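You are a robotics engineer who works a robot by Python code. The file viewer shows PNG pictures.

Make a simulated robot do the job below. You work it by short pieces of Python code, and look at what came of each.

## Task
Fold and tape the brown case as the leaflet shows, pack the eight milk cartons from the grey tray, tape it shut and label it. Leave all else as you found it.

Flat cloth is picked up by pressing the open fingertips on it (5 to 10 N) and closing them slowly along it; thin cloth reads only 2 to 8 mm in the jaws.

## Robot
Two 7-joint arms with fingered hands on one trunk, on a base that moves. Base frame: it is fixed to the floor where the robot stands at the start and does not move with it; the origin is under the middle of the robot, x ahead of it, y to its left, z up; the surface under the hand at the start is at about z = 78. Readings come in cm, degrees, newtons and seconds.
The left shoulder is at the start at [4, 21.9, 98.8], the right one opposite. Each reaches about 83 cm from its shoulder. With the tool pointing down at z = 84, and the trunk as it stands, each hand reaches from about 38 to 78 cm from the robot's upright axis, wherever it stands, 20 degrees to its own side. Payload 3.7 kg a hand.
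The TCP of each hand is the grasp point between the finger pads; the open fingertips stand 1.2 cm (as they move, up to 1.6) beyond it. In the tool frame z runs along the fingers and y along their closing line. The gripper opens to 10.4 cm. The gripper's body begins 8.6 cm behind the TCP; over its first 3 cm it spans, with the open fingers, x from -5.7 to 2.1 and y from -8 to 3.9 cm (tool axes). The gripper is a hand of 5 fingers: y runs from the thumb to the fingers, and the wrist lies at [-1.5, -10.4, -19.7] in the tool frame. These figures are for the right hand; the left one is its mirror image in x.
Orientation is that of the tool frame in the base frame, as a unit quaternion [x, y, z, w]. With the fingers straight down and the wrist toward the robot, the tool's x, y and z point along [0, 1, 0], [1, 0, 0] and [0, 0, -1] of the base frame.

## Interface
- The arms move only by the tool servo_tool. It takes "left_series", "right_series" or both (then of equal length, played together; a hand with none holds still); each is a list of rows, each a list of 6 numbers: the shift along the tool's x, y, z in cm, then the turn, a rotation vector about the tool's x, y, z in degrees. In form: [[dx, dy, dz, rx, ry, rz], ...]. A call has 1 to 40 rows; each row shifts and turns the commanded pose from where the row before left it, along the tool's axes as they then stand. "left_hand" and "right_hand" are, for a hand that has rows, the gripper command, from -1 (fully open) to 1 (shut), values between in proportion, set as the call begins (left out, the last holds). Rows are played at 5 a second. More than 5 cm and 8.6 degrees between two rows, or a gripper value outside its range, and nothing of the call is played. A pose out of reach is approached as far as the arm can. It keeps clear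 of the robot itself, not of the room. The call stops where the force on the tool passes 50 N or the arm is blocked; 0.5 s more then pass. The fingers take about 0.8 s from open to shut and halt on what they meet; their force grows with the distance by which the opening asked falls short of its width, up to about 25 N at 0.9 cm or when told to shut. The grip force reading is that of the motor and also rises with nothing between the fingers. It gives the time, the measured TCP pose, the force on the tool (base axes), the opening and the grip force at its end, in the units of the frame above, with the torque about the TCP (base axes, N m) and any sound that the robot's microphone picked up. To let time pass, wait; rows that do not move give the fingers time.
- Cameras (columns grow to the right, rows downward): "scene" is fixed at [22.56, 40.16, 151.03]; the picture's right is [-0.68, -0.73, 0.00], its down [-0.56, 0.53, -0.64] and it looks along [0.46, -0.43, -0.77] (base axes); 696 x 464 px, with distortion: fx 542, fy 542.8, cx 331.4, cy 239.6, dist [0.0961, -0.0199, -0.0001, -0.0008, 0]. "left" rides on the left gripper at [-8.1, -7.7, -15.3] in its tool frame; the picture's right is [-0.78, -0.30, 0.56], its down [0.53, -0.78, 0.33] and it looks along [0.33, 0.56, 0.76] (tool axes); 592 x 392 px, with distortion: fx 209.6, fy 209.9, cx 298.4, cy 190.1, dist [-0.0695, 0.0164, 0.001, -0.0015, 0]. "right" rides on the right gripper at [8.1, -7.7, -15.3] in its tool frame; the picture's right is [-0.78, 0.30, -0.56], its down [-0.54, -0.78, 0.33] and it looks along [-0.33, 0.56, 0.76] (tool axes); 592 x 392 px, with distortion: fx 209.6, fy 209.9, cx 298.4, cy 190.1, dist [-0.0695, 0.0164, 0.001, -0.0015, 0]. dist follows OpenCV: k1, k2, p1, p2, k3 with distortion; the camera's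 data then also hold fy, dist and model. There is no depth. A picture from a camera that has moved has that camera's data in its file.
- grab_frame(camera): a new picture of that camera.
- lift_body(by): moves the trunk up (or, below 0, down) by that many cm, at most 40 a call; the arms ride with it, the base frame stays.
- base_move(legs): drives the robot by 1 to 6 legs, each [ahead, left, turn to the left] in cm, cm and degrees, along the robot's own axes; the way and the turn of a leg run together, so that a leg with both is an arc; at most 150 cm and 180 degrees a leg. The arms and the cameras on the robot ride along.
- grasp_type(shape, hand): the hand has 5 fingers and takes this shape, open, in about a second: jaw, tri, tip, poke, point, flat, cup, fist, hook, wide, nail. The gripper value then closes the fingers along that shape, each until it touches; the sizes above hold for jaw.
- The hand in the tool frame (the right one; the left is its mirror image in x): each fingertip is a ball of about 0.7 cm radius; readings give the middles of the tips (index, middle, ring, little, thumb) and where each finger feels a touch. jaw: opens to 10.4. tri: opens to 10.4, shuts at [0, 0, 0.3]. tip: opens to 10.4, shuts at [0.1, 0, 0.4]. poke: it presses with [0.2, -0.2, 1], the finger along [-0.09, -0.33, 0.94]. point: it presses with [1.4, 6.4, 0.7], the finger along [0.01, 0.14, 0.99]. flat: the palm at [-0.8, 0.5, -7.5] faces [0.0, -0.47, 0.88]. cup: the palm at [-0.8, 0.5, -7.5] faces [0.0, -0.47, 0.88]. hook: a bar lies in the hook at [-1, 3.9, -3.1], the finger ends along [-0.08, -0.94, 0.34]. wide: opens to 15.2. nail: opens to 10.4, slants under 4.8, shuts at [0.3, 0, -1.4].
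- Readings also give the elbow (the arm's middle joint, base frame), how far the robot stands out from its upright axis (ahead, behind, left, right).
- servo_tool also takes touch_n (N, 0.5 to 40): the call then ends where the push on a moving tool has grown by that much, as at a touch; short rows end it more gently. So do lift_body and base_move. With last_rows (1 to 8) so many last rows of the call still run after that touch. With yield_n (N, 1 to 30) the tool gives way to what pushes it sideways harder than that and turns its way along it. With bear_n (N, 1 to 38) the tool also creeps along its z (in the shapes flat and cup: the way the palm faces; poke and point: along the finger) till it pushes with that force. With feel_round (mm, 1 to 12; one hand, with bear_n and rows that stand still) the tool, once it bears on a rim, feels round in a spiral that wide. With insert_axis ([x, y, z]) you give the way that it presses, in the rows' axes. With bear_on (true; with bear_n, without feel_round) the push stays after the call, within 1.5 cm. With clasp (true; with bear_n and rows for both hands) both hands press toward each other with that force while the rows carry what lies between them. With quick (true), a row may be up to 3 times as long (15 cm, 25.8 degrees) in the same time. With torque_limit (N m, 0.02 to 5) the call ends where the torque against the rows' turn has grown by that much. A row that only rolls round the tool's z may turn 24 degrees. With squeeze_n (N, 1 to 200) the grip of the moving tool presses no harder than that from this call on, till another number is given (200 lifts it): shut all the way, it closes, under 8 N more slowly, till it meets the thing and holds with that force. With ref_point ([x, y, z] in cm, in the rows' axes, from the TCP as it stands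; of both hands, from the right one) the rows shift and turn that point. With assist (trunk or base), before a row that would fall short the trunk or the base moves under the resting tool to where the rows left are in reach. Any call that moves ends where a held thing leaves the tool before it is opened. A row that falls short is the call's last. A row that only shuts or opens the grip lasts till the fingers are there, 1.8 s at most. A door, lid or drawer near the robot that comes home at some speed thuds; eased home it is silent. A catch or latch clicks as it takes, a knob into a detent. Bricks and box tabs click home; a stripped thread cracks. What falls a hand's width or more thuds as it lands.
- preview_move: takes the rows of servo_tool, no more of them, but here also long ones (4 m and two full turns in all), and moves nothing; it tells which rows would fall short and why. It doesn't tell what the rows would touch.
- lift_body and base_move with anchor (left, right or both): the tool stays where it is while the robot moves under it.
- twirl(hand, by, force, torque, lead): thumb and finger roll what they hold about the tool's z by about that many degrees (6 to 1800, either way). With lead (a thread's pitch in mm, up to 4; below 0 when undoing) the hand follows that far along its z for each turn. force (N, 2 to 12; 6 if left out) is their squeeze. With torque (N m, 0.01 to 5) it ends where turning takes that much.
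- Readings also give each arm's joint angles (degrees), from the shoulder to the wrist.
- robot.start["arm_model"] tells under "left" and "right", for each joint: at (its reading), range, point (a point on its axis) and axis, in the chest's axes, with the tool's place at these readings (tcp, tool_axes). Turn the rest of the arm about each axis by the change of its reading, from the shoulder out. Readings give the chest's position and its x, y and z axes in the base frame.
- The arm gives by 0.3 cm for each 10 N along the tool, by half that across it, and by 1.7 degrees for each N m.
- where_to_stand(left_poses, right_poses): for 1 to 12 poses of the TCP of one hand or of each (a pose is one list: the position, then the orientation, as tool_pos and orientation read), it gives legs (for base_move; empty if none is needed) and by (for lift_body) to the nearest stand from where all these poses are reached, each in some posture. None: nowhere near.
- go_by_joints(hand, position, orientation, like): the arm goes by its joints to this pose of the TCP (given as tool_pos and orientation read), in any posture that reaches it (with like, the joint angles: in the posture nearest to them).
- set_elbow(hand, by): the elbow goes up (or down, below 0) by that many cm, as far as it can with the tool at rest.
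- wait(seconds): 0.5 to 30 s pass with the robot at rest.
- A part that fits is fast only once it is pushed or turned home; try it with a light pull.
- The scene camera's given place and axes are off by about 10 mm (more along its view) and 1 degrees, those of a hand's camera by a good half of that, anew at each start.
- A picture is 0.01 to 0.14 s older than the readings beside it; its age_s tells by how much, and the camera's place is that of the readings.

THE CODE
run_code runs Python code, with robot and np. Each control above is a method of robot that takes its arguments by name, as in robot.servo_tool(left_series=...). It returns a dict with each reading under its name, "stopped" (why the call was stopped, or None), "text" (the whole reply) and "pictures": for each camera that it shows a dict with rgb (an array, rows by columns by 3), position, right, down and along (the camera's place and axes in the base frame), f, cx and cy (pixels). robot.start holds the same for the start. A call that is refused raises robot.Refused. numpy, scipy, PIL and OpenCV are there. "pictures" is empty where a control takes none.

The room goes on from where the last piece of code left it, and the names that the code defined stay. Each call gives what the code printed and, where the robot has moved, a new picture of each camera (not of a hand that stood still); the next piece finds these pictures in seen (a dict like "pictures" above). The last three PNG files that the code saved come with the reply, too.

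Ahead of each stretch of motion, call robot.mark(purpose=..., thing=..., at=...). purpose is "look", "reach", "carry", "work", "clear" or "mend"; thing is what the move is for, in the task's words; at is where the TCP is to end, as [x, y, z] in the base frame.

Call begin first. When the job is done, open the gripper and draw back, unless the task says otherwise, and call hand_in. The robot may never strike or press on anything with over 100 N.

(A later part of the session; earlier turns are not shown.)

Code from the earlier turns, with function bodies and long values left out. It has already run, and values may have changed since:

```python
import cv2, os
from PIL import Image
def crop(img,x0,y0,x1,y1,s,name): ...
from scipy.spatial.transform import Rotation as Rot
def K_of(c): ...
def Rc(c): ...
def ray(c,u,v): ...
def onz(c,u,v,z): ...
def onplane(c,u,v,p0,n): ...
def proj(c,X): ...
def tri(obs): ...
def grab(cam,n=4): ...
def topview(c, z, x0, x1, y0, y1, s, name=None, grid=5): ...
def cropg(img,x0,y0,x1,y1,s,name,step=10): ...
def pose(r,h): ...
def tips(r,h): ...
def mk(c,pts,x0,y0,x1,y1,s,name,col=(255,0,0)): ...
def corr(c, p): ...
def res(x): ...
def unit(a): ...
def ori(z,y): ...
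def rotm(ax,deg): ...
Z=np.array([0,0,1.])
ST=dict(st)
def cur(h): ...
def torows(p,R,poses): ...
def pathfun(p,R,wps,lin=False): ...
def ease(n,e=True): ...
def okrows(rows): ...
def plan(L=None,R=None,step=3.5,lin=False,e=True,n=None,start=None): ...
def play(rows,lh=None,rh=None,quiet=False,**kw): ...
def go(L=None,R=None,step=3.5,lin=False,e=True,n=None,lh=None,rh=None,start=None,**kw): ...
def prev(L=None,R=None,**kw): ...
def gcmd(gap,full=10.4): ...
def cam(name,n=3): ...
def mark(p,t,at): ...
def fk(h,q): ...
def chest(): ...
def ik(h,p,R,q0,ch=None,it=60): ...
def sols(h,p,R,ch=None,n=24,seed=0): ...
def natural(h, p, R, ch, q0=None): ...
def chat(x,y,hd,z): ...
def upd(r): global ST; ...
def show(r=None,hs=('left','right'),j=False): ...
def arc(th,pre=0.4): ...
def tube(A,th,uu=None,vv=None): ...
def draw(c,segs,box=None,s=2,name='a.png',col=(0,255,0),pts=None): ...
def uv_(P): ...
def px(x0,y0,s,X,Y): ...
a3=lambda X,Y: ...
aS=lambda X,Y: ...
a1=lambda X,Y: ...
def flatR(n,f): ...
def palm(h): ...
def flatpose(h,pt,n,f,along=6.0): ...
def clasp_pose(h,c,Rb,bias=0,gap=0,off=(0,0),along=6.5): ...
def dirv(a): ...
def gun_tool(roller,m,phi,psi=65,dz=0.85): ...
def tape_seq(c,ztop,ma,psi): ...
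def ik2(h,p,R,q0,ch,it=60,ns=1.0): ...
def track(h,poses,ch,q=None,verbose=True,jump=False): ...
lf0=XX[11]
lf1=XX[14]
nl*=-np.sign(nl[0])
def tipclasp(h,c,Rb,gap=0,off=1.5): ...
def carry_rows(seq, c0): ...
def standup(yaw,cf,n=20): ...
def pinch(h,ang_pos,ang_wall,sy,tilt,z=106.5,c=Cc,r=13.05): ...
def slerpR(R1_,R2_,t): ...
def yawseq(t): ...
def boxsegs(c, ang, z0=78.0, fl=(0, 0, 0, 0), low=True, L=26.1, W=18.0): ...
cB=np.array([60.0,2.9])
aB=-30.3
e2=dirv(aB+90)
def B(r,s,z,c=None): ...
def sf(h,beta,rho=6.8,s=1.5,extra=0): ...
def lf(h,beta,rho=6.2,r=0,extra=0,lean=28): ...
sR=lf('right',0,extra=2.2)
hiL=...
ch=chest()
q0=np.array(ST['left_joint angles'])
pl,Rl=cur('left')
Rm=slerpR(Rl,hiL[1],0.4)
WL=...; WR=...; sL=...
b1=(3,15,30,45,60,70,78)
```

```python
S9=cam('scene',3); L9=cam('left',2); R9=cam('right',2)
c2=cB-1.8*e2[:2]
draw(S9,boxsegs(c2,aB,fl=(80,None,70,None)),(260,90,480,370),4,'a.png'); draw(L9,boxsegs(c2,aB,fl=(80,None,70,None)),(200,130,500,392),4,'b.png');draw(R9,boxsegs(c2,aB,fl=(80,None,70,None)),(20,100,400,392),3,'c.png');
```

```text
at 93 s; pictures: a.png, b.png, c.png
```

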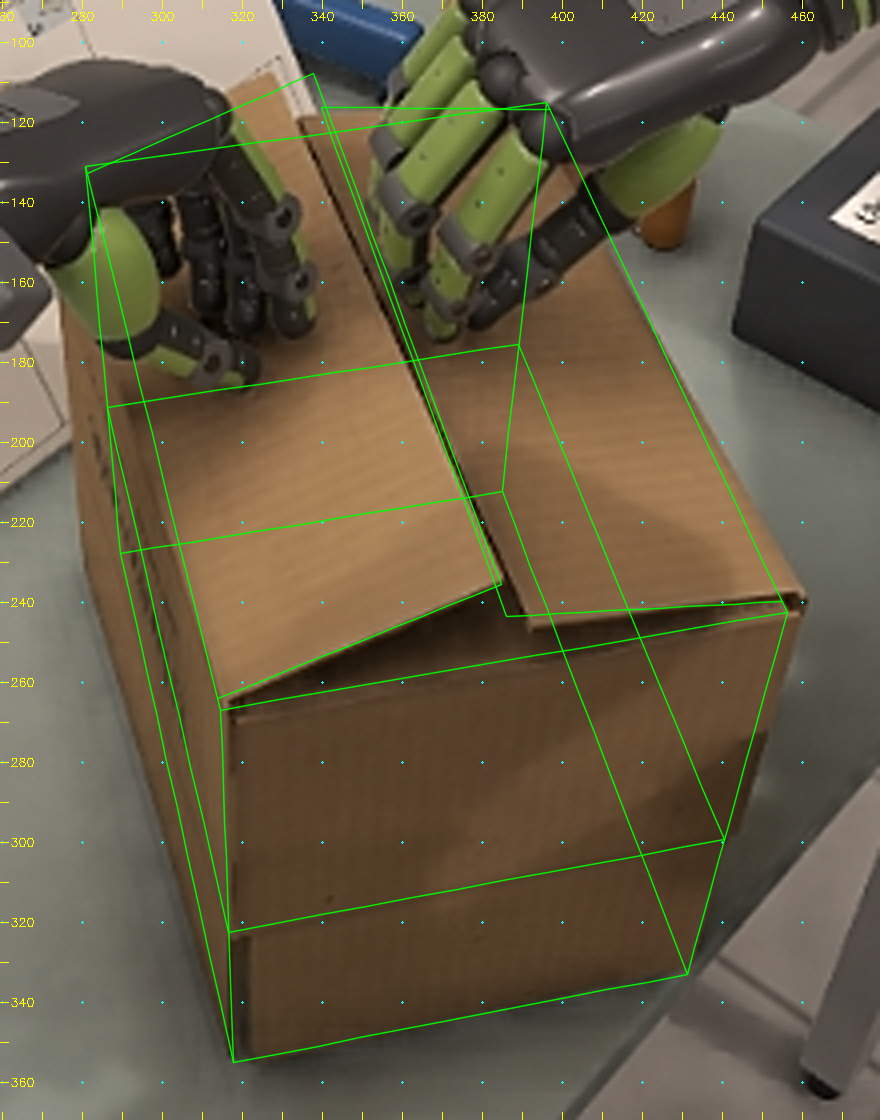

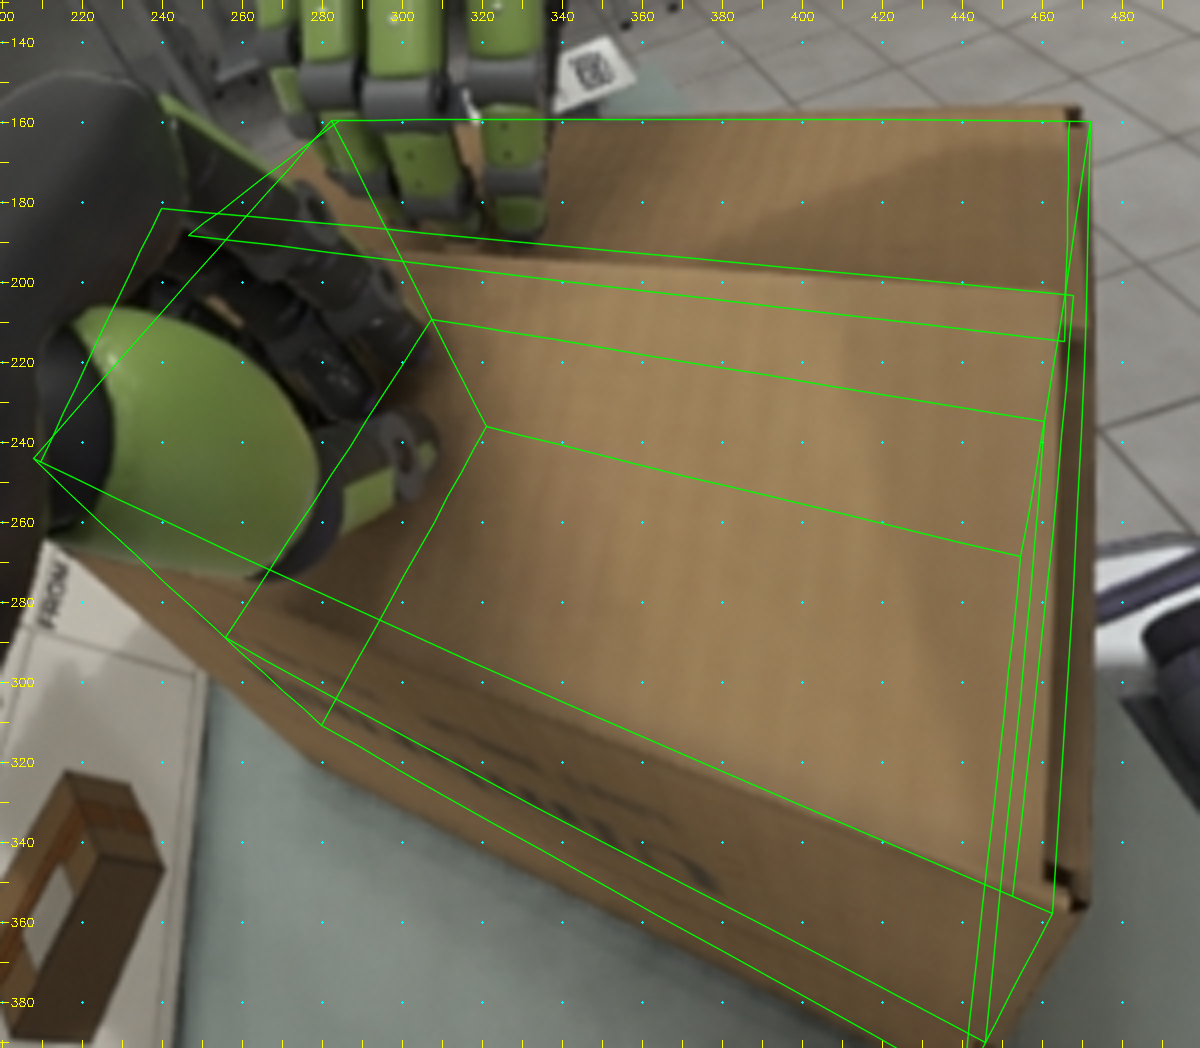

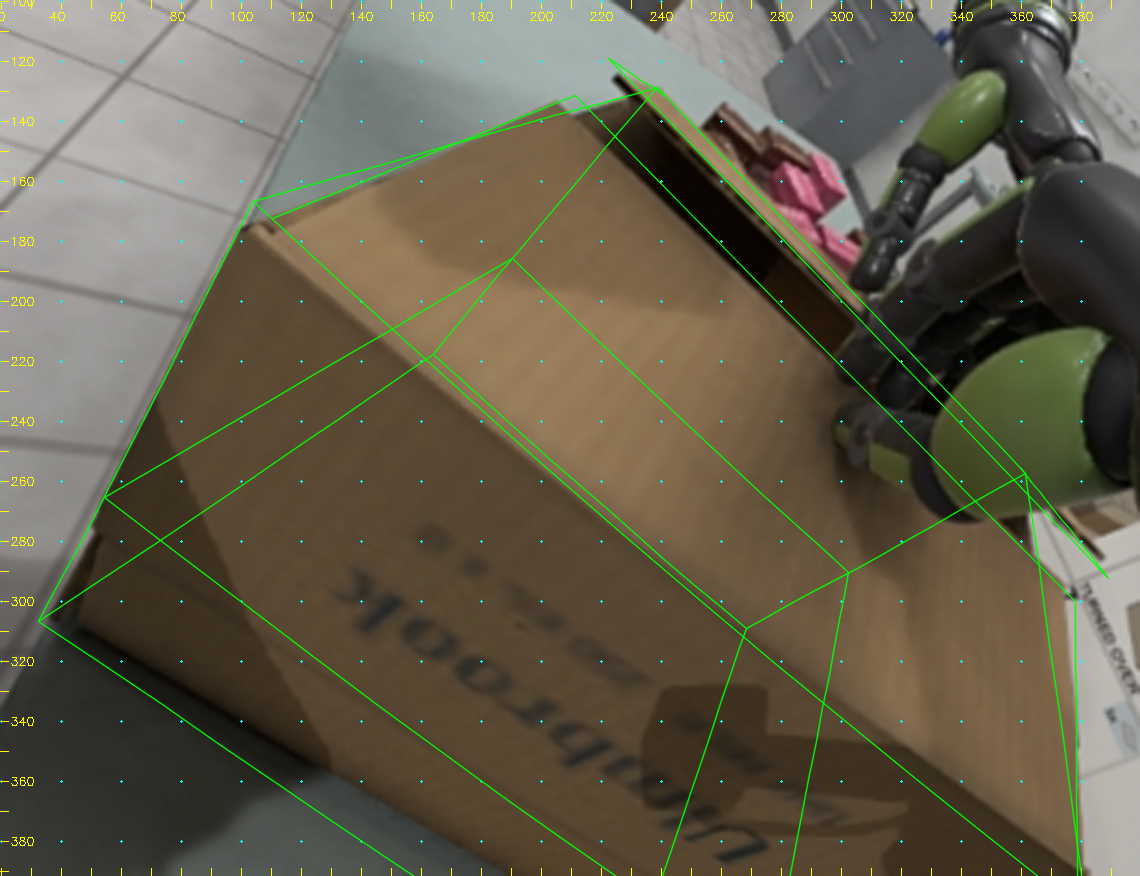

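```python
def touchpts(h):
    p,R=cur(h); return [None if t is None else (p+R@np.array(t)).round(2) for t in ST.get(h+'_touch',[None]*5)]
print(touchpts('left'),touchpts('right'))
pl,Rl=cur('left'); pr,Rr=cur('right')
mark('work','long bottom flaps',pr-0.8*Z)
go(L=[(pl+0.7*e2-1.5*Z,Rl)],R=[(pr+0.7*e2-0.8*Z,Rr)],step=0.4,e=False,quiet=True); show()
print(touchpts('left'),touchpts('right'))
```

```text
[None, None, None, None, array([ 60.84,   6.97, 101.45])] [None, None, None, None, array([ 57.85,  -0.69, 100.99])]
t=94.9 stop=
 l p=[61.71, 6.86, 101.52] F=[-1.0, 1.0, 10.1] T=[0.02, 0.03, -0.03] gap=0.29 g=0.1 touch=[None, None, None, None, [0.41, -0.77, 1.13]]
 r p=[58.45, 0.38, 101.84] F=[0.3, -1.3, 4.1] T=[-0.05, 0.02, -0.01] gap=0.44 g=0.0 touch=[None, None, None, None, [0.26, -1.22, 1.21]]
[None, None, None, None, array([ 61.68,   7.14, 100.12])] [None, None, None, None, array([ 5.8240e+01, -1.0000e-01,  1.0018e+02])]
at 95 s; pictures: scene, right, left
```

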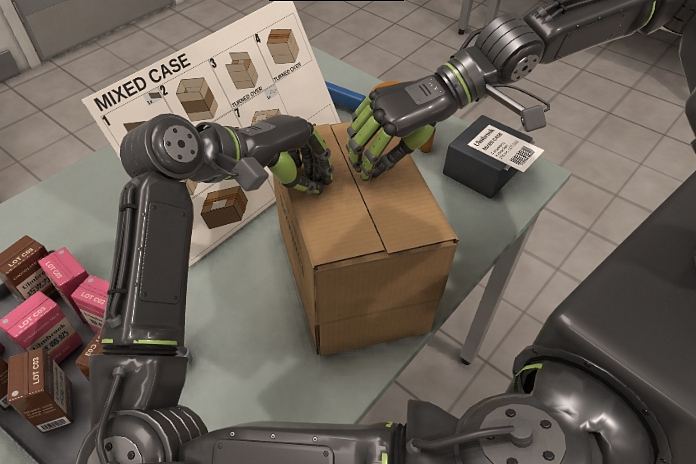

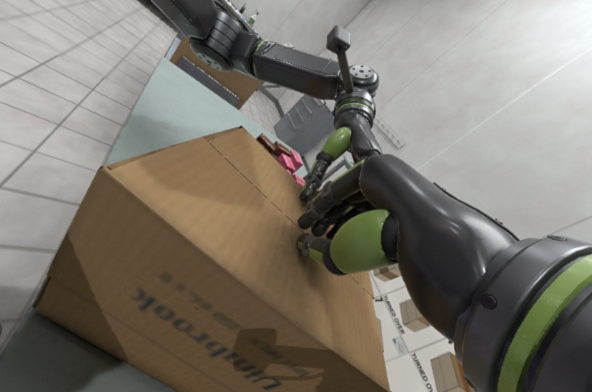

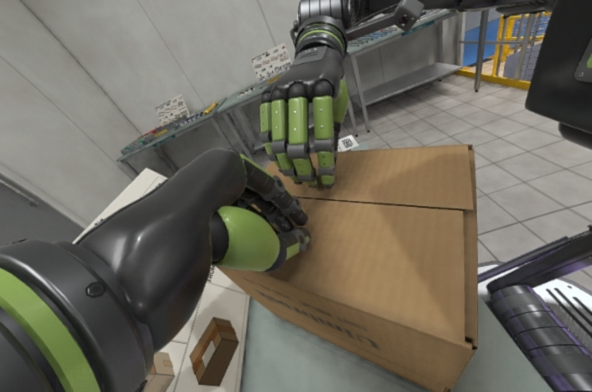

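```python
S10=cam('scene',4); L10=cam('left',2); R10=cam('right',2)
cropg(S10['rgb'],265,100,475,365,4.5,'a.png');
topview(S10,100.2,38,80,-20,24,22,'b.png',grid=2);
```

```text
at 95 s; pictures: a.png, b.png
```

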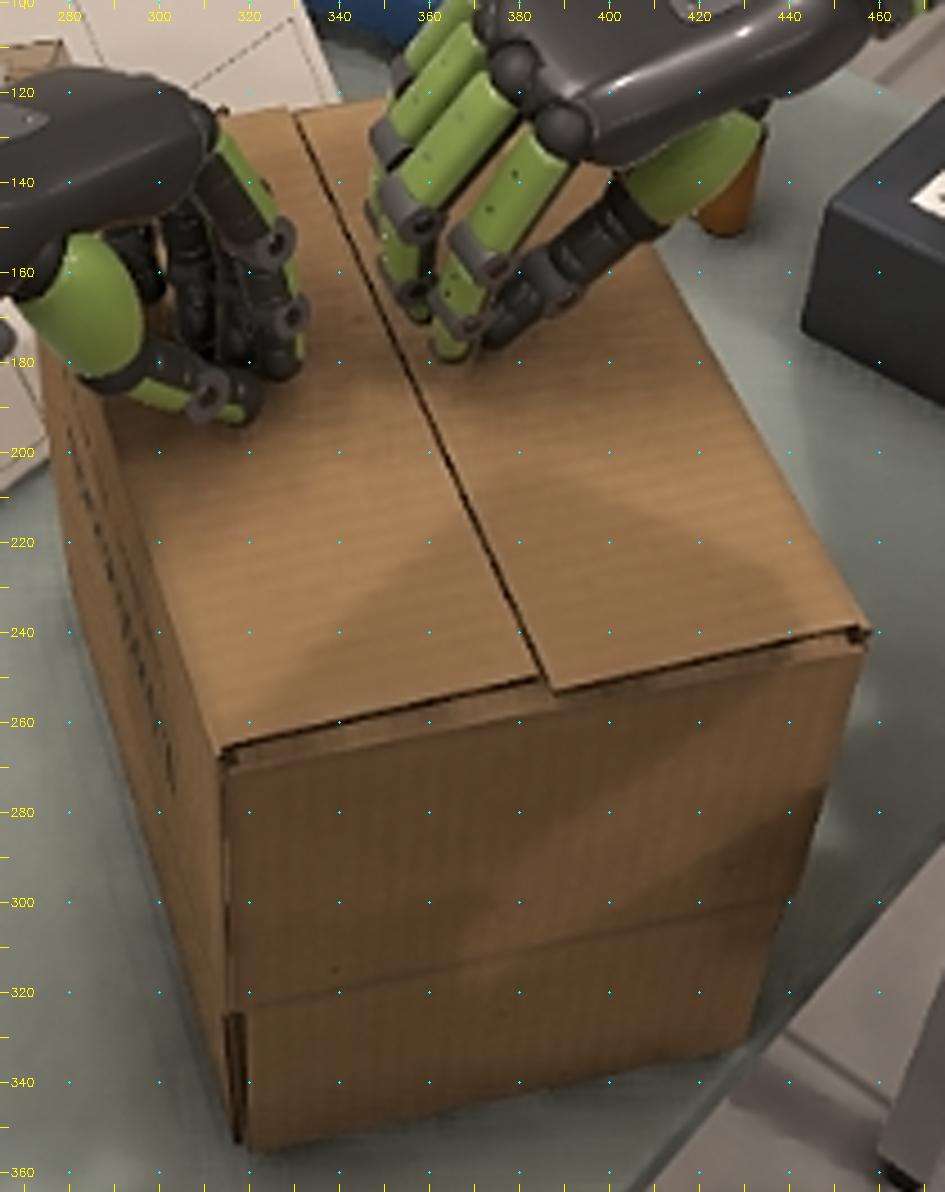

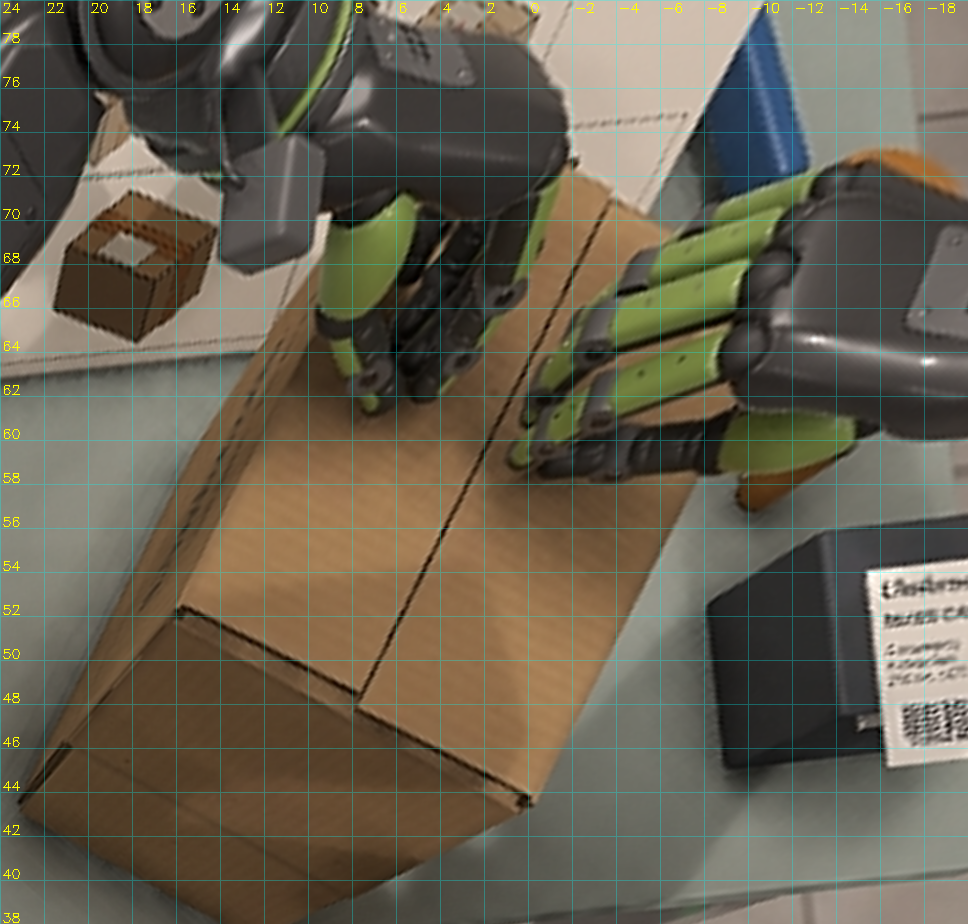

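```python
cB=np.array([59.55,2.0]); aB=-26.5; e1=dirv(aB); e2=dirv(aB+90); ZT=100.2
pl,Rl=cur('left')
Rs=ori(-Z,-e2); ps=B(-9.8,0.2,ZT+1.15)
WL=[(pl+3*Z+0.8*e2,Rl),(pl+7.5*Z+1.5*e2-2.5*e1,slerpR(Rl,Rs,0.3)),(ps+8.0*Z+1.2*e2+1*e1,slerpR(Rl,Rs,0.9)),(ps+5*Z+0.7*e2,Rs),(ps+1.2*Z,Rs)]
r=prev(L=WL+[(ps,Rs)])
mark('work','long bottom flaps',ps)
if 'fall short' not in r['text']:
    go(L=WL,step=3,lh=gcmd(6.2),quiet=True); show(j=True)
```

```text
every row is in reach
left fingertips at the last pose, as now bent (base frame): [[50.0, 5.9, 100.4], [51.5, 5.2, 100.4], [52.9, 4.4, 100.8], [54.2, 3.5, 102.0], [51.1, 7.2, 100.5]]
t=98.0 stop=
 l p=[50.74, 6.5, 102.32] F=[-0.8, -0.5, 3.9] T=[0.16, -0.1, 0.01] gap=6.17 g=0.0 touch=[None, None, None, None, [-0.18, -4.17, 1.09]] q=[81.1, 34.7, -53.5, 111.5, 117.9, -92.4, -33.2] el=[48.7, 38.69, 106.27]
 r p=[58.48, 0.41, 101.88] F=[-1.6, 0.1, 5.9] T=[-0.02, 0.05, -0.02] gap=0.29 g=0.0 touch=[None, None, None, None, [0.37, -1.31, 1.2]] q=[107.1, 49.4, -99.0, 124.6, 91.4, -22.8, 3.4] el=[43.28, -44.77, 115.83]
at 98 s; pictures: scene, left
```

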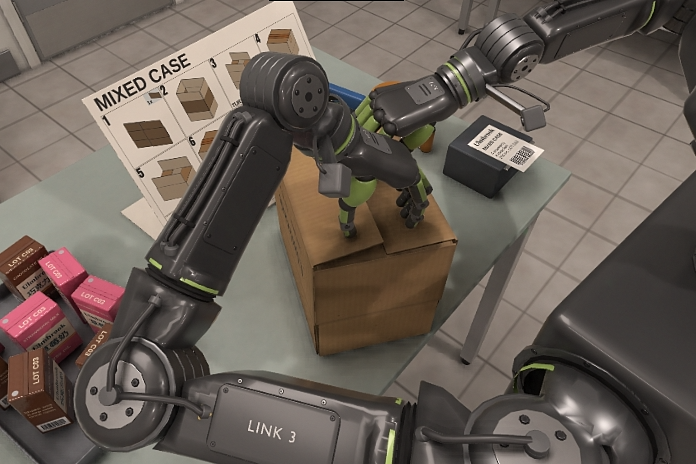

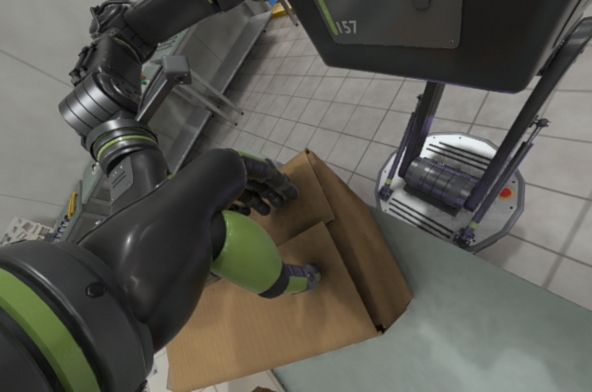

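```python
pl,Rl=cur('left')
go(L=[(pl-1.4*Z,Rl)],step=0.5,e=False,quiet=True); show(); print(touchpts('left'))
```

```text
t=99.1 stop=
 l p=[50.73, 6.41, 101.27] F=[-1.1, -0.3, 15.3] T=[0.04, 0.06, 0.07] gap=6.13 g=0.1 touch=[[-1.0, 3.98, 1.14], [0.9, 3.68, 1.24], None, None, [-0.49, -4.3, 1.11]]
 r p=[58.44, 0.43, 101.85] F=[0.3, 1.1, 5.3] T=[0.03, 0.02, 0.01] gap=0.45 g=0.0 touch=[None, None, None, None, [0.3, -1.32, 1.19]]
[array([ 48.04,   3.31, 100.14]), array([ 49.87,   2.72, 100.04]), None, None, array([ 52.23,  10.47, 100.15])]
at 99 s; pictures: scene, left
```

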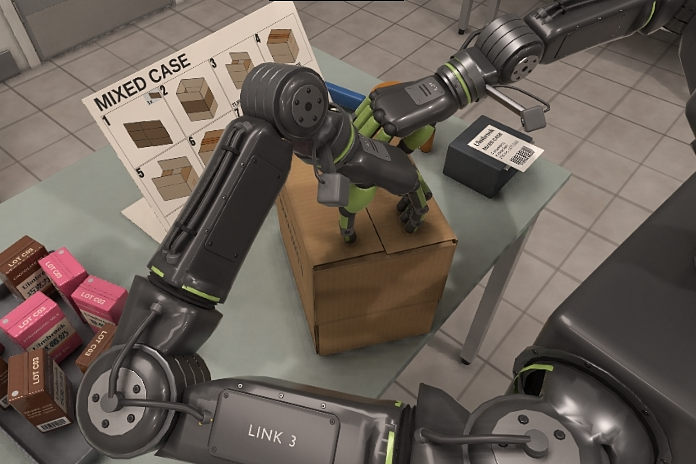

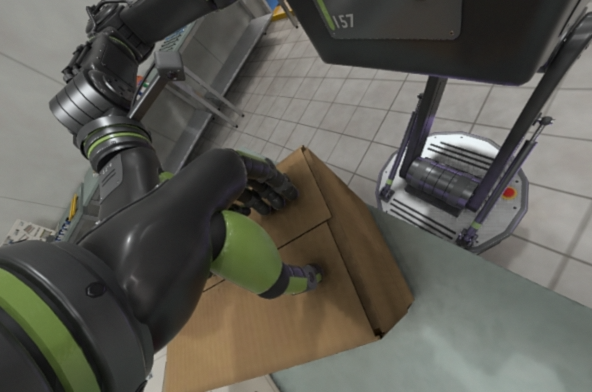

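```python
GR=np.array([83.9,-34.1,81.15]); GO=np.array([72.35,-31.5,81.15])
Rg=ori(-Z,dirv(-62)); pg=GR+0.5*Rg[:,0]; pg[2]=80.6
pr,Rr=cur('right')
WR=[(pr+3.5*Z-3*e2,Rr),(np.array([60,-17,106.]),slerpR(Rr,Rg,0.18)),(np.array([75,-31,100.]),slerpR(Rr,Rg,0.75)),(pg+8.5*Z,Rg)]
r=prev(R=WR+[(pg,Rg)])
mark('reach','tape gun',pg)
if 'fall short' not in r['text']:
    go(R=WR,step=4.5,rh=-1,quiet=True)
    upd(robot.grasp_type(shape='wide',hand='right')); show(j=True); print(ST['right_fingertips'])
```

```text
every row is in reach
right fingertips at the last pose, as now bent (base frame): [[85.5, -34.7, 80.0], [84.0, -35.5, 80.0], [82.5, -36.3, 80.4], [81.3, -37.1, 81.7], [84.1, -33.3, 80.1]]
t=105.3 stop=
 l p=[50.83, 6.39, 101.3] F=[-0.3, -0.2, 14.6] T=[0.07, 0.01, -0.08] gap=5.97 g=0.5 touch=[[-1.02, 3.76, 1.04], [0.95, 3.71, 1.14], None, None, [-0.34, -4.29, 1.22]] q=[79.2, 35.2, -53.8, 112.5, 116.7, -91.5, -34.5] el=[48.54, 38.94, 106.11]
 r p=[84.51, -34.12, 88.79] F=[-0.3, -0.2, 0.0] T=[-0.01, 0.0, 0.02] gap=15.07 g=0.1 q=[95.3, 28.0, -105.1, 52.9, 63.7, -81.5, 90.6] el=[50.69, -35.21, 112.02]
[[0.63, 8.21, -1.28], [-1.12, 8.06, -1.33], [-2.82, 8.19, -1.5], [-4.39, 7.41, -3.28], [-0.18, -8.21, -1.42]]
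at 105 s; pictures: scene, right
```

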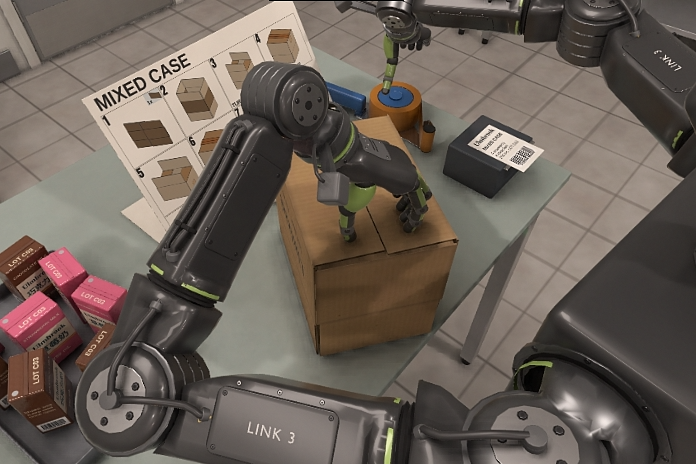

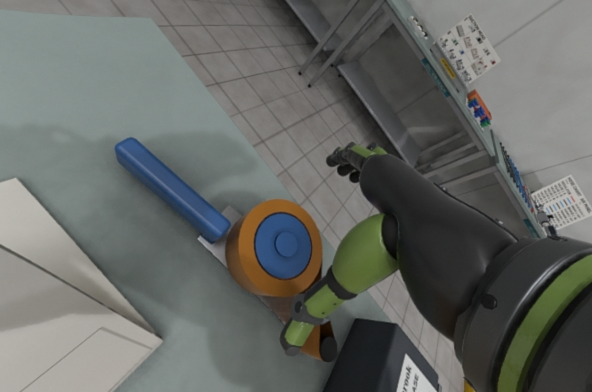

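```python
R11=cam('right',6)
def circ(c,r,n=24,ax=Z,e=None):
    a=unit(np.cross(ax,[0.3,0.9,0.1])); b=np.cross(ax,a); P_=[np.array(c)+r*(np.cos(t)*a+np.sin(t)*b) for t in np.linspace(0,2*np.pi,n+1)]
    return [(P_[i],P_[i+1]) for i in range(n)]
segs=circ([83.9,-34.1,83.63],5.25)+circ([72.35,-31.5,83.63],1.2)
draw(R11,segs,(100,120,380,392),4.5,'a.png')
topview(R11,82.8,68,104,-44,-20,26,'b.png',grid=2);
```

```text
at 105 s; pictures: a.png, b.png
```

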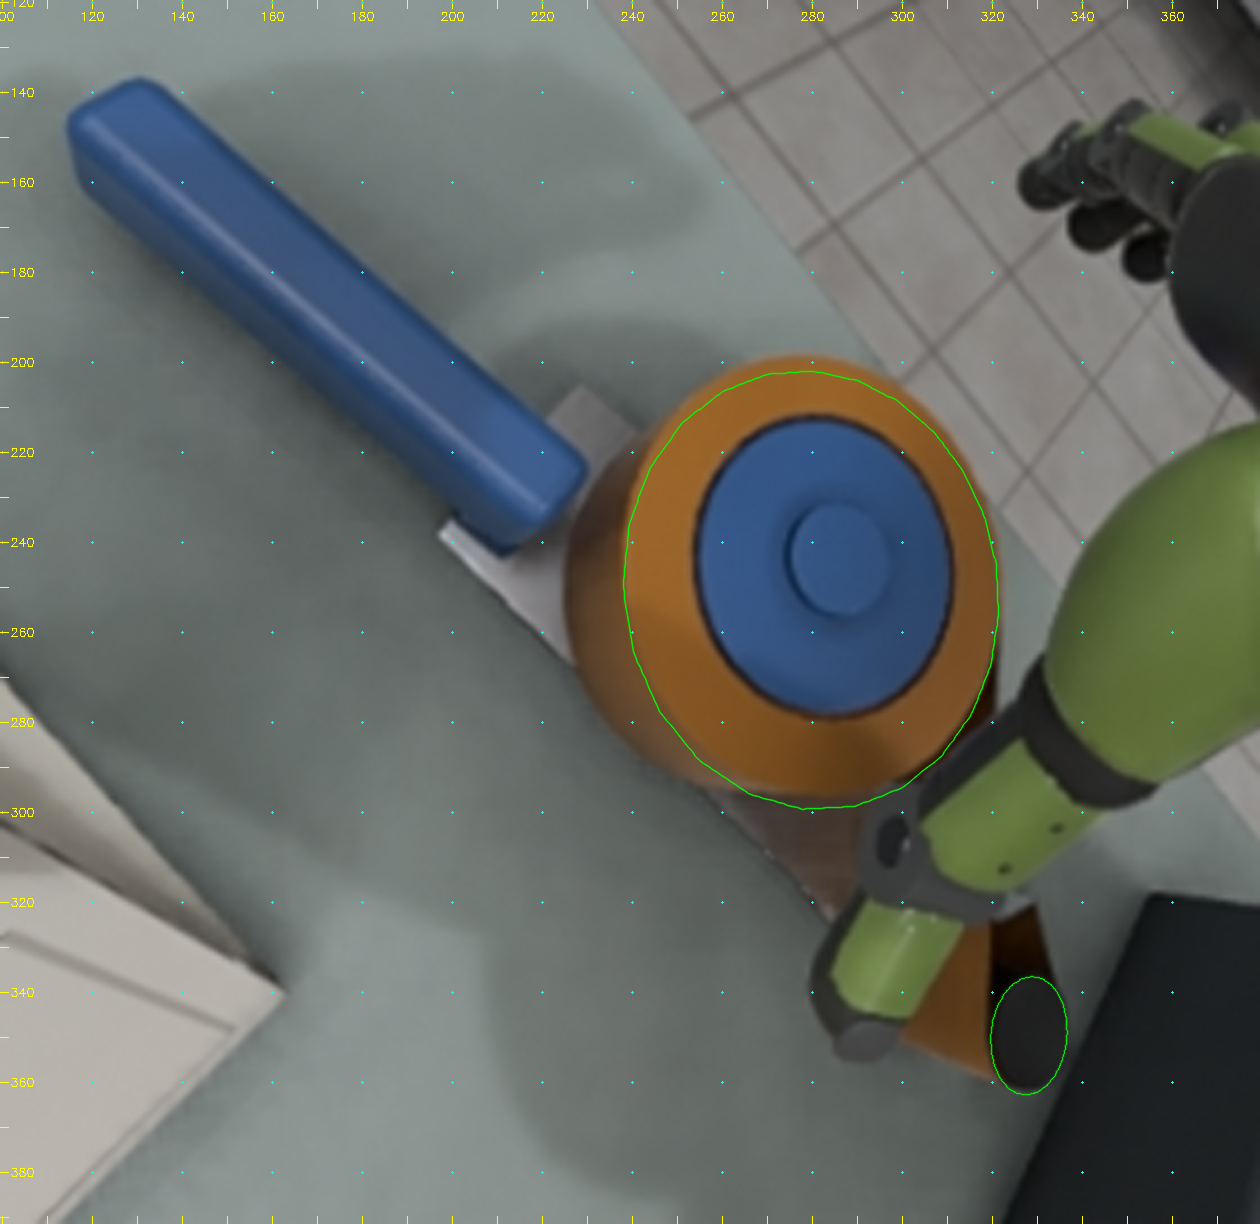

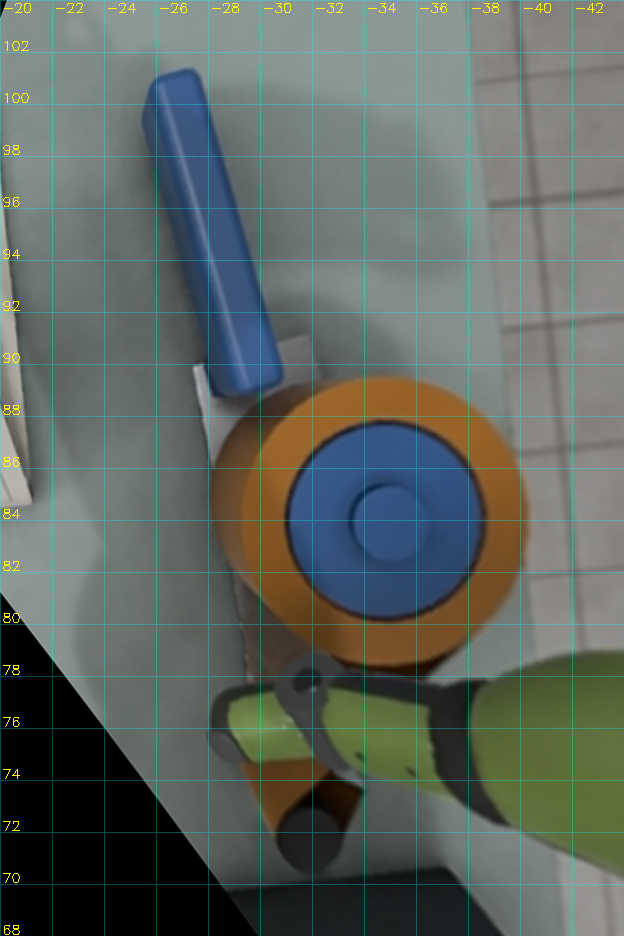

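```python
show(j=True)
GR=np.array([84.05,-34.2,81.15])
pg=GR+0.6*Rg[:,0]; pg[2]=80.7
mark('reach','tape gun',pg)
go(R=[(pg+3*Z,Rg),(pg,Rg)],step=2,rh=-0.85,touch_n=6,quiet=True); show(hs=['right'])
if not ST['stopped']:
    upd(robot.servo_tool(right_series=[[0]*6]*2,right_hand=1,squeeze_n=200)); show(); print(ST['right_fingertips'],touchpts('right'))
```

```text
t=105.3 stop=
 l p=[50.83, 6.39, 101.3] F=[-0.3, -0.2, 14.6] T=[0.07, 0.01, -0.08] gap=5.97 g=0.5 touch=[[-1.02, 3.76, 1.04], [0.95, 3.71, 1.14], None, None, [-0.34, -4.29, 1.22]] q=[79.2, 35.2, -53.8, 112.5, 116.7, -91.5, -34.5] el=[48.54, 38.94, 106.11]
 r p=[84.51, -34.12, 88.79] F=[-0.3, -0.2, 0.0] T=[-0.01, 0.0, 0.02] gap=15.07 g=0.1 q=[95.3, 28.0, -105.1, 52.9, 63.7, -81.5, 90.6] el=[50.69, -35.21, 112.02]
t=108.9 stop=
 r p=[84.59, -33.87, 80.77] F=[0.9, -0.4, 0.0] T=[0.02, -0.02, 0.02] gap=14.19 g=0.1
t=110.8 stop=
 l p=[50.83, 6.4, 101.31] F=[0.3, 0.4, 15.6] T=[0.08, -0.01, -0.04] gap=6.01 g=0.4 touch=[[-0.98, 3.83, 1.08], [0.87, 3.75, 1.15], None, None, [-0.4, -4.33, 1.19]]
 r p=[84.56, -33.92, 80.94] F=[-1.8, 0.4, 2.9] T=[0.18, 0.07, -0.05] gap=11.9 g=25.0 touch=[[0.64, 4.87, -2.51], [-0.97, 5.2, 0.44], None, None, [-0.34, -5.37, -2.5]]
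  left_mean force: [-0.8, 0.1, 15.67]
  right_mean force: [0.28, -0.07, 0.43]
[[0.62, 5.75, 0.16], [-1.11, 5.66, 0.43], [-2.75, 5.47, 0.09], [-4.32, 5.45, -1.77], [0.13, -6.71, -0.34]] [array([ 87.41, -37.91,  83.47]), array([ 86.15, -38.97,  80.52]), None, None, array([ 81.73, -29.33,  83.42])]
at 111 s; pictures: scene, right
```

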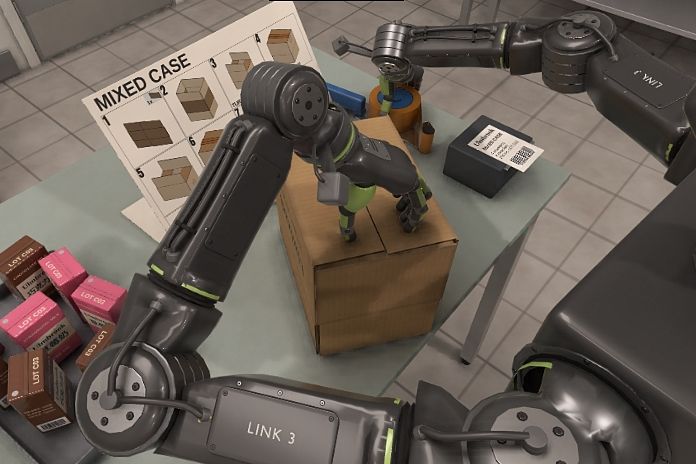

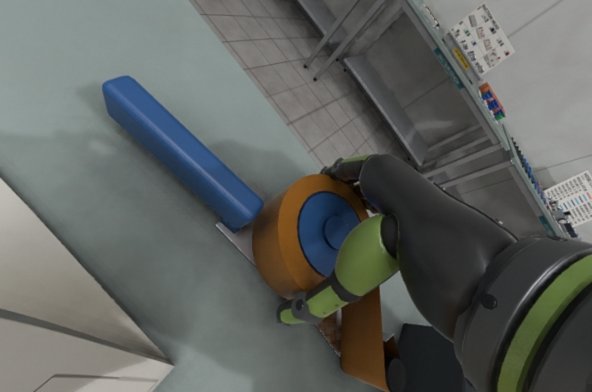

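```python
Rg0=cam('right',3); pg0,Rg0m=cur('right')
mark('carry','tape gun',pg0+4*Z)
go(R=[(pg0+4*Z,Rg0m)],step=1.2,quiet=True); show(hs=['right']); print(ST['right_fingertips'])
Rg1=cam('right',3)
Image.fromarray(cv2.resize(np.hstack([Rg0['rgb'][60:,80:440],Rg1['rgb'][60:,80:440]]),None,fx=2,fy=2,interpolation=cv2.INTER_CUBIC)).save('a.png')
```

```text
t=112.1 stop=
 r p=[84.63, -34.09, 84.91] F=[-0.6, 0.4, -4.8] T=[-0.01, -0.02, 0.0] gap=10.98 g=25.1 touch=[[0.69, 4.94, -2.28], [-1.14, 5.14, 0.43], [-2.63, 4.78, 0.0], None, [-0.02, -5.41, -2.33]]
[[0.66, 6.01, 0.18], [-1.16, 5.61, 0.47], [-2.66, 5.42, 0.08], [-4.3, 5.55, -1.8], [-0.02, -6.22, -0.1]]
at 112 s; pictures: scene, right, a.png
```

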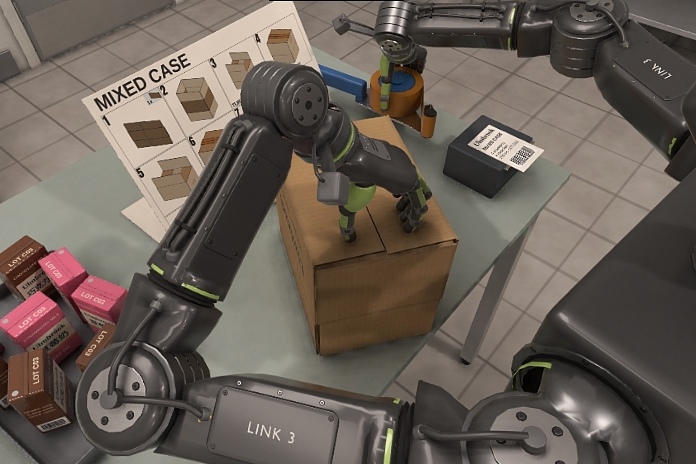

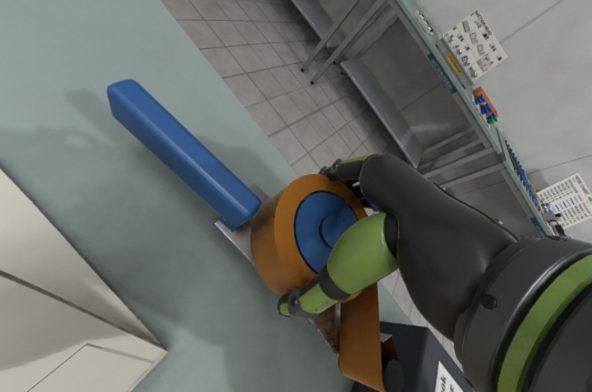

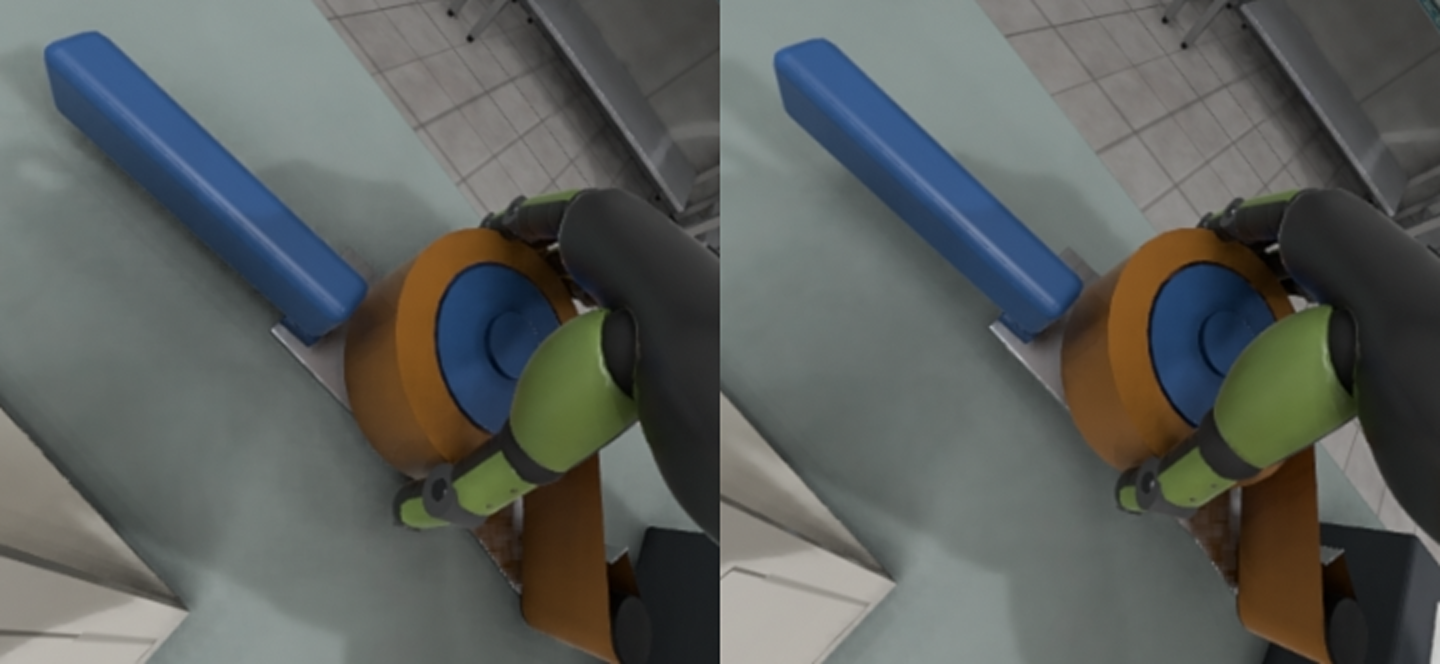

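```python
# gun frame: origin roller middle, X = toward roll, Z = toward plate (tool z), Y = Z x X (trailing side)
ga=unit(GR-GO); GRw=np.stack([ga,np.cross(-Z,ga),-Z],1); print(GRw[:,1])
def w2g(P): return (np.array(P,float)-GO)@GRw
gp={'roll':w2g(GR),'rollerTop':w2g([72.35,-31.5,83.63]),'rollerBot':w2g([72.35,-31.5,78.3]),'blade':w2g([74,-33.3,83.6]),'hend':w2g([101.1,-26.7,81.1]),'hstart':w2g([89,-29.9,81.1]),'plateL':w2g([90,-27.9,78.1])}
print({k:v_.round(1).tolist() for k,v_ in gp.items()})
GT=(Rg0m.T@(GO-pg0),Rg0m.T@GRw)   # gun pose in tool
def gunpose(p=None,R=None):
    if p is None: p,R=cur('right')
    return p+R@GT[0],R@GT[1]
def toolfor(o,Rgun): R=Rgun@GT[1].T; return np.array(o)-R@GT[0],R
def gunR(phi):
    a=np.cos(np.radians(phi))*Z-np.sin(np.radians(phi))*e1; return np.stack([a,np.cross(e2,a),e2],1)
def gtool(r,z,phi,s=0): return toolfor(B(r,s,z),gunR(phi))
def gunpts(p,R):
    o,Rn=gunpose(p,R); P_=list(gp.values())+[gp['roll']+[5.3*np.cos(t),5.3*np.sin(t),zz] for t in np.arange(0,6.28,0.785) for zz in(-2.5,3)]
    return o+np.array(P_)@Rn.T
HW=np.array([[0.6,7.4,0],[-4.3,7,-1.9],[0,-7.4,0],[-1,8,-3],[8.1,-7.7,-15.3],[10,-7.7,-15.3],[-1.5,-10.4,-19.7],[-5.8,0,-8],[-5.8,-4,-11],[0,-8,-8]])
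lfu=unit(lf1-lf0); lfw=np.cross(nl,lfu); lfw*=np.sign(lfw[2])
def leafd(P_):
    d=P_-lf0; a=d@lfu; b=d@lfw; return np.sqrt((d@nl)**2+np.clip(np.maximum(-a,a-42.3),0,None)**2+np.clip(b-30.2,0,None)**2).min()
def boxd(P_,zt):
    d=P_-B(0,0,0); q=np.stack([np.abs(d@e1)-13.2,np.abs(d@e2)-9.2,P_[:,2]-zt],1); return (np.linalg.norm(np.clip(q,0,None),axis=1)+np.minimum(q.max(1),0)).min()
def chk(W,zt,n=14,p0=None):
    f,_=pathfun(*(p0 or cur('right')),W)
    for t in np.linspace(0,1,n):
        p,R=f(t); G_=gunpts(p,R); H_=p+HW@R.T; A_=np.vstack([G_,H_])
        print(p.round(),'leaf',leafd(A_).round(1),'box',boxd(G_,zt).round(1),boxd(H_,zt).round(1),'minz',A_[:,2].min().round(1))
pr,Rr=cur('right'); tw=gtool(18,ZT-2,-30)
WR=[(pr+[-2,0,8],Rr),(np.array([79,-28,106.]),slerpR(Rr,tw[1],0.45)),(tw[0]+[0,-6,3],slerpR(Rr,tw[1],0.92)),tw]
chk(WR,ZT)
seqT=[gtool(14.4,ZT-4.5,-30),gtool(13.5,ZT+1.2,-20),gtool(0,ZT+1.2,5),gtool(-13.2,ZT+1.2,20),gtool(-14.4,ZT-5,28),gtool(-14.4,ZT-5,-10)]
q=track('right',WR,chest())[-1]
for b in((4,3),(2,0)):
    print(b); track('right',[tw]+seqT,chat(b[0],b[1],0,110),q=q,jump=True)
    track('left',[cur('left'),(B(-8,13,ZT+0.5),rotm(e1,-20)@Rs)],chat(b[0],b[1],0,110),jump=True)
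```

```text
[-0.22485951 -0.9743912   0.        ]
{'roll': [12.0, -0.0, 0.0], 'rollerTop': [0.0, 0.0, -2.5], 'rollerBot': [0.0, 0.0, 2.9], 'blade': [2.0, 1.4, -2.4], 'hend': [26.9, -11.1, 0.1], 'hstart': [15.9, -5.3, 0.1], 'plateL': [16.4, -7.5, 3.1]}
[ 85. -34.  85.] leaf 6.0 box 20.2 17.9 minz 82.0
[ 83. -34.  90.] leaf 7.3 box 19.9 19.2 minz 87.5
[ 82. -34.  94.] leaf 7.5 box 19.9 18.7 minz 91.3
[ 81. -33.  98.] leaf 5.1 box 19.5 18.0 minz 93.4
[ 80. -32. 101.] leaf 5.8 box 18.5 16.5 minz 95.2
[ 80. -31. 103.] leaf 9.4 box 16.7 15.2 minz 96.5
[ 79. -29. 105.] leaf 13.8 box 15.2 14.2 minz 97.6
[ 79. -27. 107.] leaf 14.9 box 13.5 13.7 minz 98.4
[ 79. -25. 108.] leaf 14.7 box 11.5 13.4 minz 99.2
[ 80. -23. 110.] leaf 13.9 box 9.6 13.3 minz 100.1
[ 81. -20. 111.] leaf 13.2 box 8.2 13.3 minz 100.8
[ 81. -17. 112.] leaf 12.7 box 7.7 13.0 minz 101.2
[ 81. -13. 112.] leaf 12.0 box 6.6 12.0 minz 101.0
[ 81.  -8. 109.] leaf 10.2 box 4.8 8.0 minz 98.2
r [ 83. -34.  93.] [ 98.  32. -99.  61.  60. -89.  90.] 0.0 el [ 50. -37. 113.] wr [ 76. -25. 113.]
r [ 79. -28. 106.] [ 95.  59. -77. 100.  60. -69. 102.] 0.0 el [ 40. -48. 112.] wr [ 62. -31. 120.]
r [ 81. -14. 112.] [ 66.  50. -53. 104.  29. -30. 125.] 0.0 el [ 42. -46. 102.] wr [ 62. -27. 112.]
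r [ 81.  -8. 109.] [ 49.  35. -39. 102.  17. -27. 119.] 0.0 el [ 43. -39.  93.] wr [ 63. -22. 106.]
(4, 3)
r [ 81.  -8. 109.] [ 77.  29. -72.  57.  52.   3. 104.] 0.0 el [ 36. -33. 104.] wr [ 63. -22. 106.]
r [ 78.  -7. 107.] [ 61.  27. -48.  69.  46.  -7.  90.] 0.0 el [ 34. -32.  97.] wr [ 60. -20. 103.]
r [ 75.  -6. 113.] [ 60.  26. -40.  77.  40. -12.  84.] 0.0 el [ 34. -32.  97.] wr [ 58. -19. 108.]
r [ 58.   3. 114.] [ 36.  17. -28. 113.  11. -19.  75.] 0.0 el [ 27. -27.  86.] wr [ 44. -12. 105.]
r [ 44.  10. 113.] [ 22.   9. -38. 133.  -9. -23.  64.] 0.0 el [ 21. -23.  81.] wr [ 32.  -6. 103.]
r [ 41.  11. 106.] [  9.  11. -40. 129. -16.  -4.  59.] 0.0 el [ 14. -24.  79.] wr [30. -5. 96.]
r [ 48.   8. 108.] [ 13.   2. -32. 131.  -5. -33.  76.] 0.0 el [ 17. -19.  79.] wr [ 32.  -6. 101.]
l [ 51.   6. 101.] [ 91.  22. -70.  73. 118. -93. -60.] 0.0 el [ 38.  35. 111.] wr [ 57.  15. 121.]
l [ 58.  17. 101.] [  89.   20.  -64.   32.  127. -111.  -89.] 0.0 el [ 38.  34. 110.] wr [ 67.  31. 116.]
(2, 0)
r [ 81.  -8. 109.] [ 80.  22. -76.  47.  50.   6. 108.] 0.0 el [ 36. -32. 105.] wr [ 63. -22. 106.]
r [ 78.  -7. 107.] [ 65.  21. -50.  61.  46.  -5.  90.] 0.0 el [ 34. -32.  98.] wr [ 60. -20. 103.]
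r [ 75.  -6. 113.] [ 63.  20. -41.  70.  39. -11.  83.] 0.0 el [ 34. -32.  98.] wr [ 58. -19. 108.]
r [ 58.   3. 114.] [ 39.  11. -30. 107.   9. -18.  73.] 0.0 el [ 27. -27.  87.] wr [ 44. -12. 105.]
r [ 44.  10. 113.] [ 24.   4. -40. 126. -11. -22.  64.] 0.0 el [ 20. -23.  82.] wr [ 32.  -6. 103.]
r [ 41.  11. 106.] [ 13.   6. -42. 122. -19.  -3.  59.] 0.0 el [ 14. -24.  79.] wr [30. -5. 96.]
r [ 48.   8. 108.] [ 16.  -2. -34. 124.  -9. -32.  78.] 0.0 el [ 16. -20.  80.] wr [ 32.  -6. 101.]
l [ 51.   6. 101.] [ 92.  24. -71.  68. 119. -96. -65.] 0.0 el [ 36.  33. 112.] wr [ 57.  15. 121.]
l [ 58.  17. 101.] [  97.   15. -108.   12.  161. -113. -104.] 3.3 el [ 37.  25. 113.] wr [ 66.  30. 115.]
at 112 s; pictures: none, as the robot has not moved
```

```python
r=prev(R=WR)
mark('work','long bottom flaps',cur('left')[0])
upd(robot.servo_tool(left_series=[[0]*6],bear_n=14,bear_on=True)); show(hs=['left'])
mark('carry','tape gun',tw[0])
if 'fall short' not in r['text']:
    go(R=WR,step=3.5,quiet=True); show(j=True)
```

```text
every row is in reach
right fingertips at the last pose, as now bent (base frame): [[86.2, -10.8, 111.1], [86.3, -10.7, 109.2], [86.3, -11.0, 107.7], [85.8, -12.8, 106.1], [75.6, -5.7, 108.2]]
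t=112.5 stop=
 l p=[50.85, 6.39, 101.3] F=[-0.4, 0.5, 16.2] T=[0.08, -0.02, -0.06] gap=6.01 g=0.5 touch=[[-0.99, 3.79, 1.18], [0.92, 3.74, 1.04], None, None, [-0.35, -4.34, 1.19]]
  left_still pressing with: 14
t=117.2 stop=
 l p=[50.86, 6.4, 101.31] F=[-0.2, 1.2, 14.4] T=[0.11, 0.0, -0.04] gap=6.02 g=0.3 touch=[[-1.05, 3.75, 1.1], [0.85, 3.75, 1.09], None, None, [-0.42, -4.31, 1.15]] q=[79.2, 35.2, -53.8, 112.5, 116.6, -91.6, -34.6] el=[48.41, 38.57, 105.9]
 r p=[80.98, -8.51, 109.01] F=[-0.5, 0.2, -4.1] T=[-0.02, 0.04, 0.0] gap=11.13 g=24.7 touch=[[0.62, 4.94, -2.31], [-1.05, 5.31, 0.47], [-2.61, 4.93, 0.18], None, [-0.11, -5.26, -2.2]] q=[59.3, 42.1, -55.8, 102.3, -1.2, -25.5, 147.6] el=[43.41, -42.0, 98.43]
  left_still pressing with: 14
at 117 s; pictures: scene, right
```

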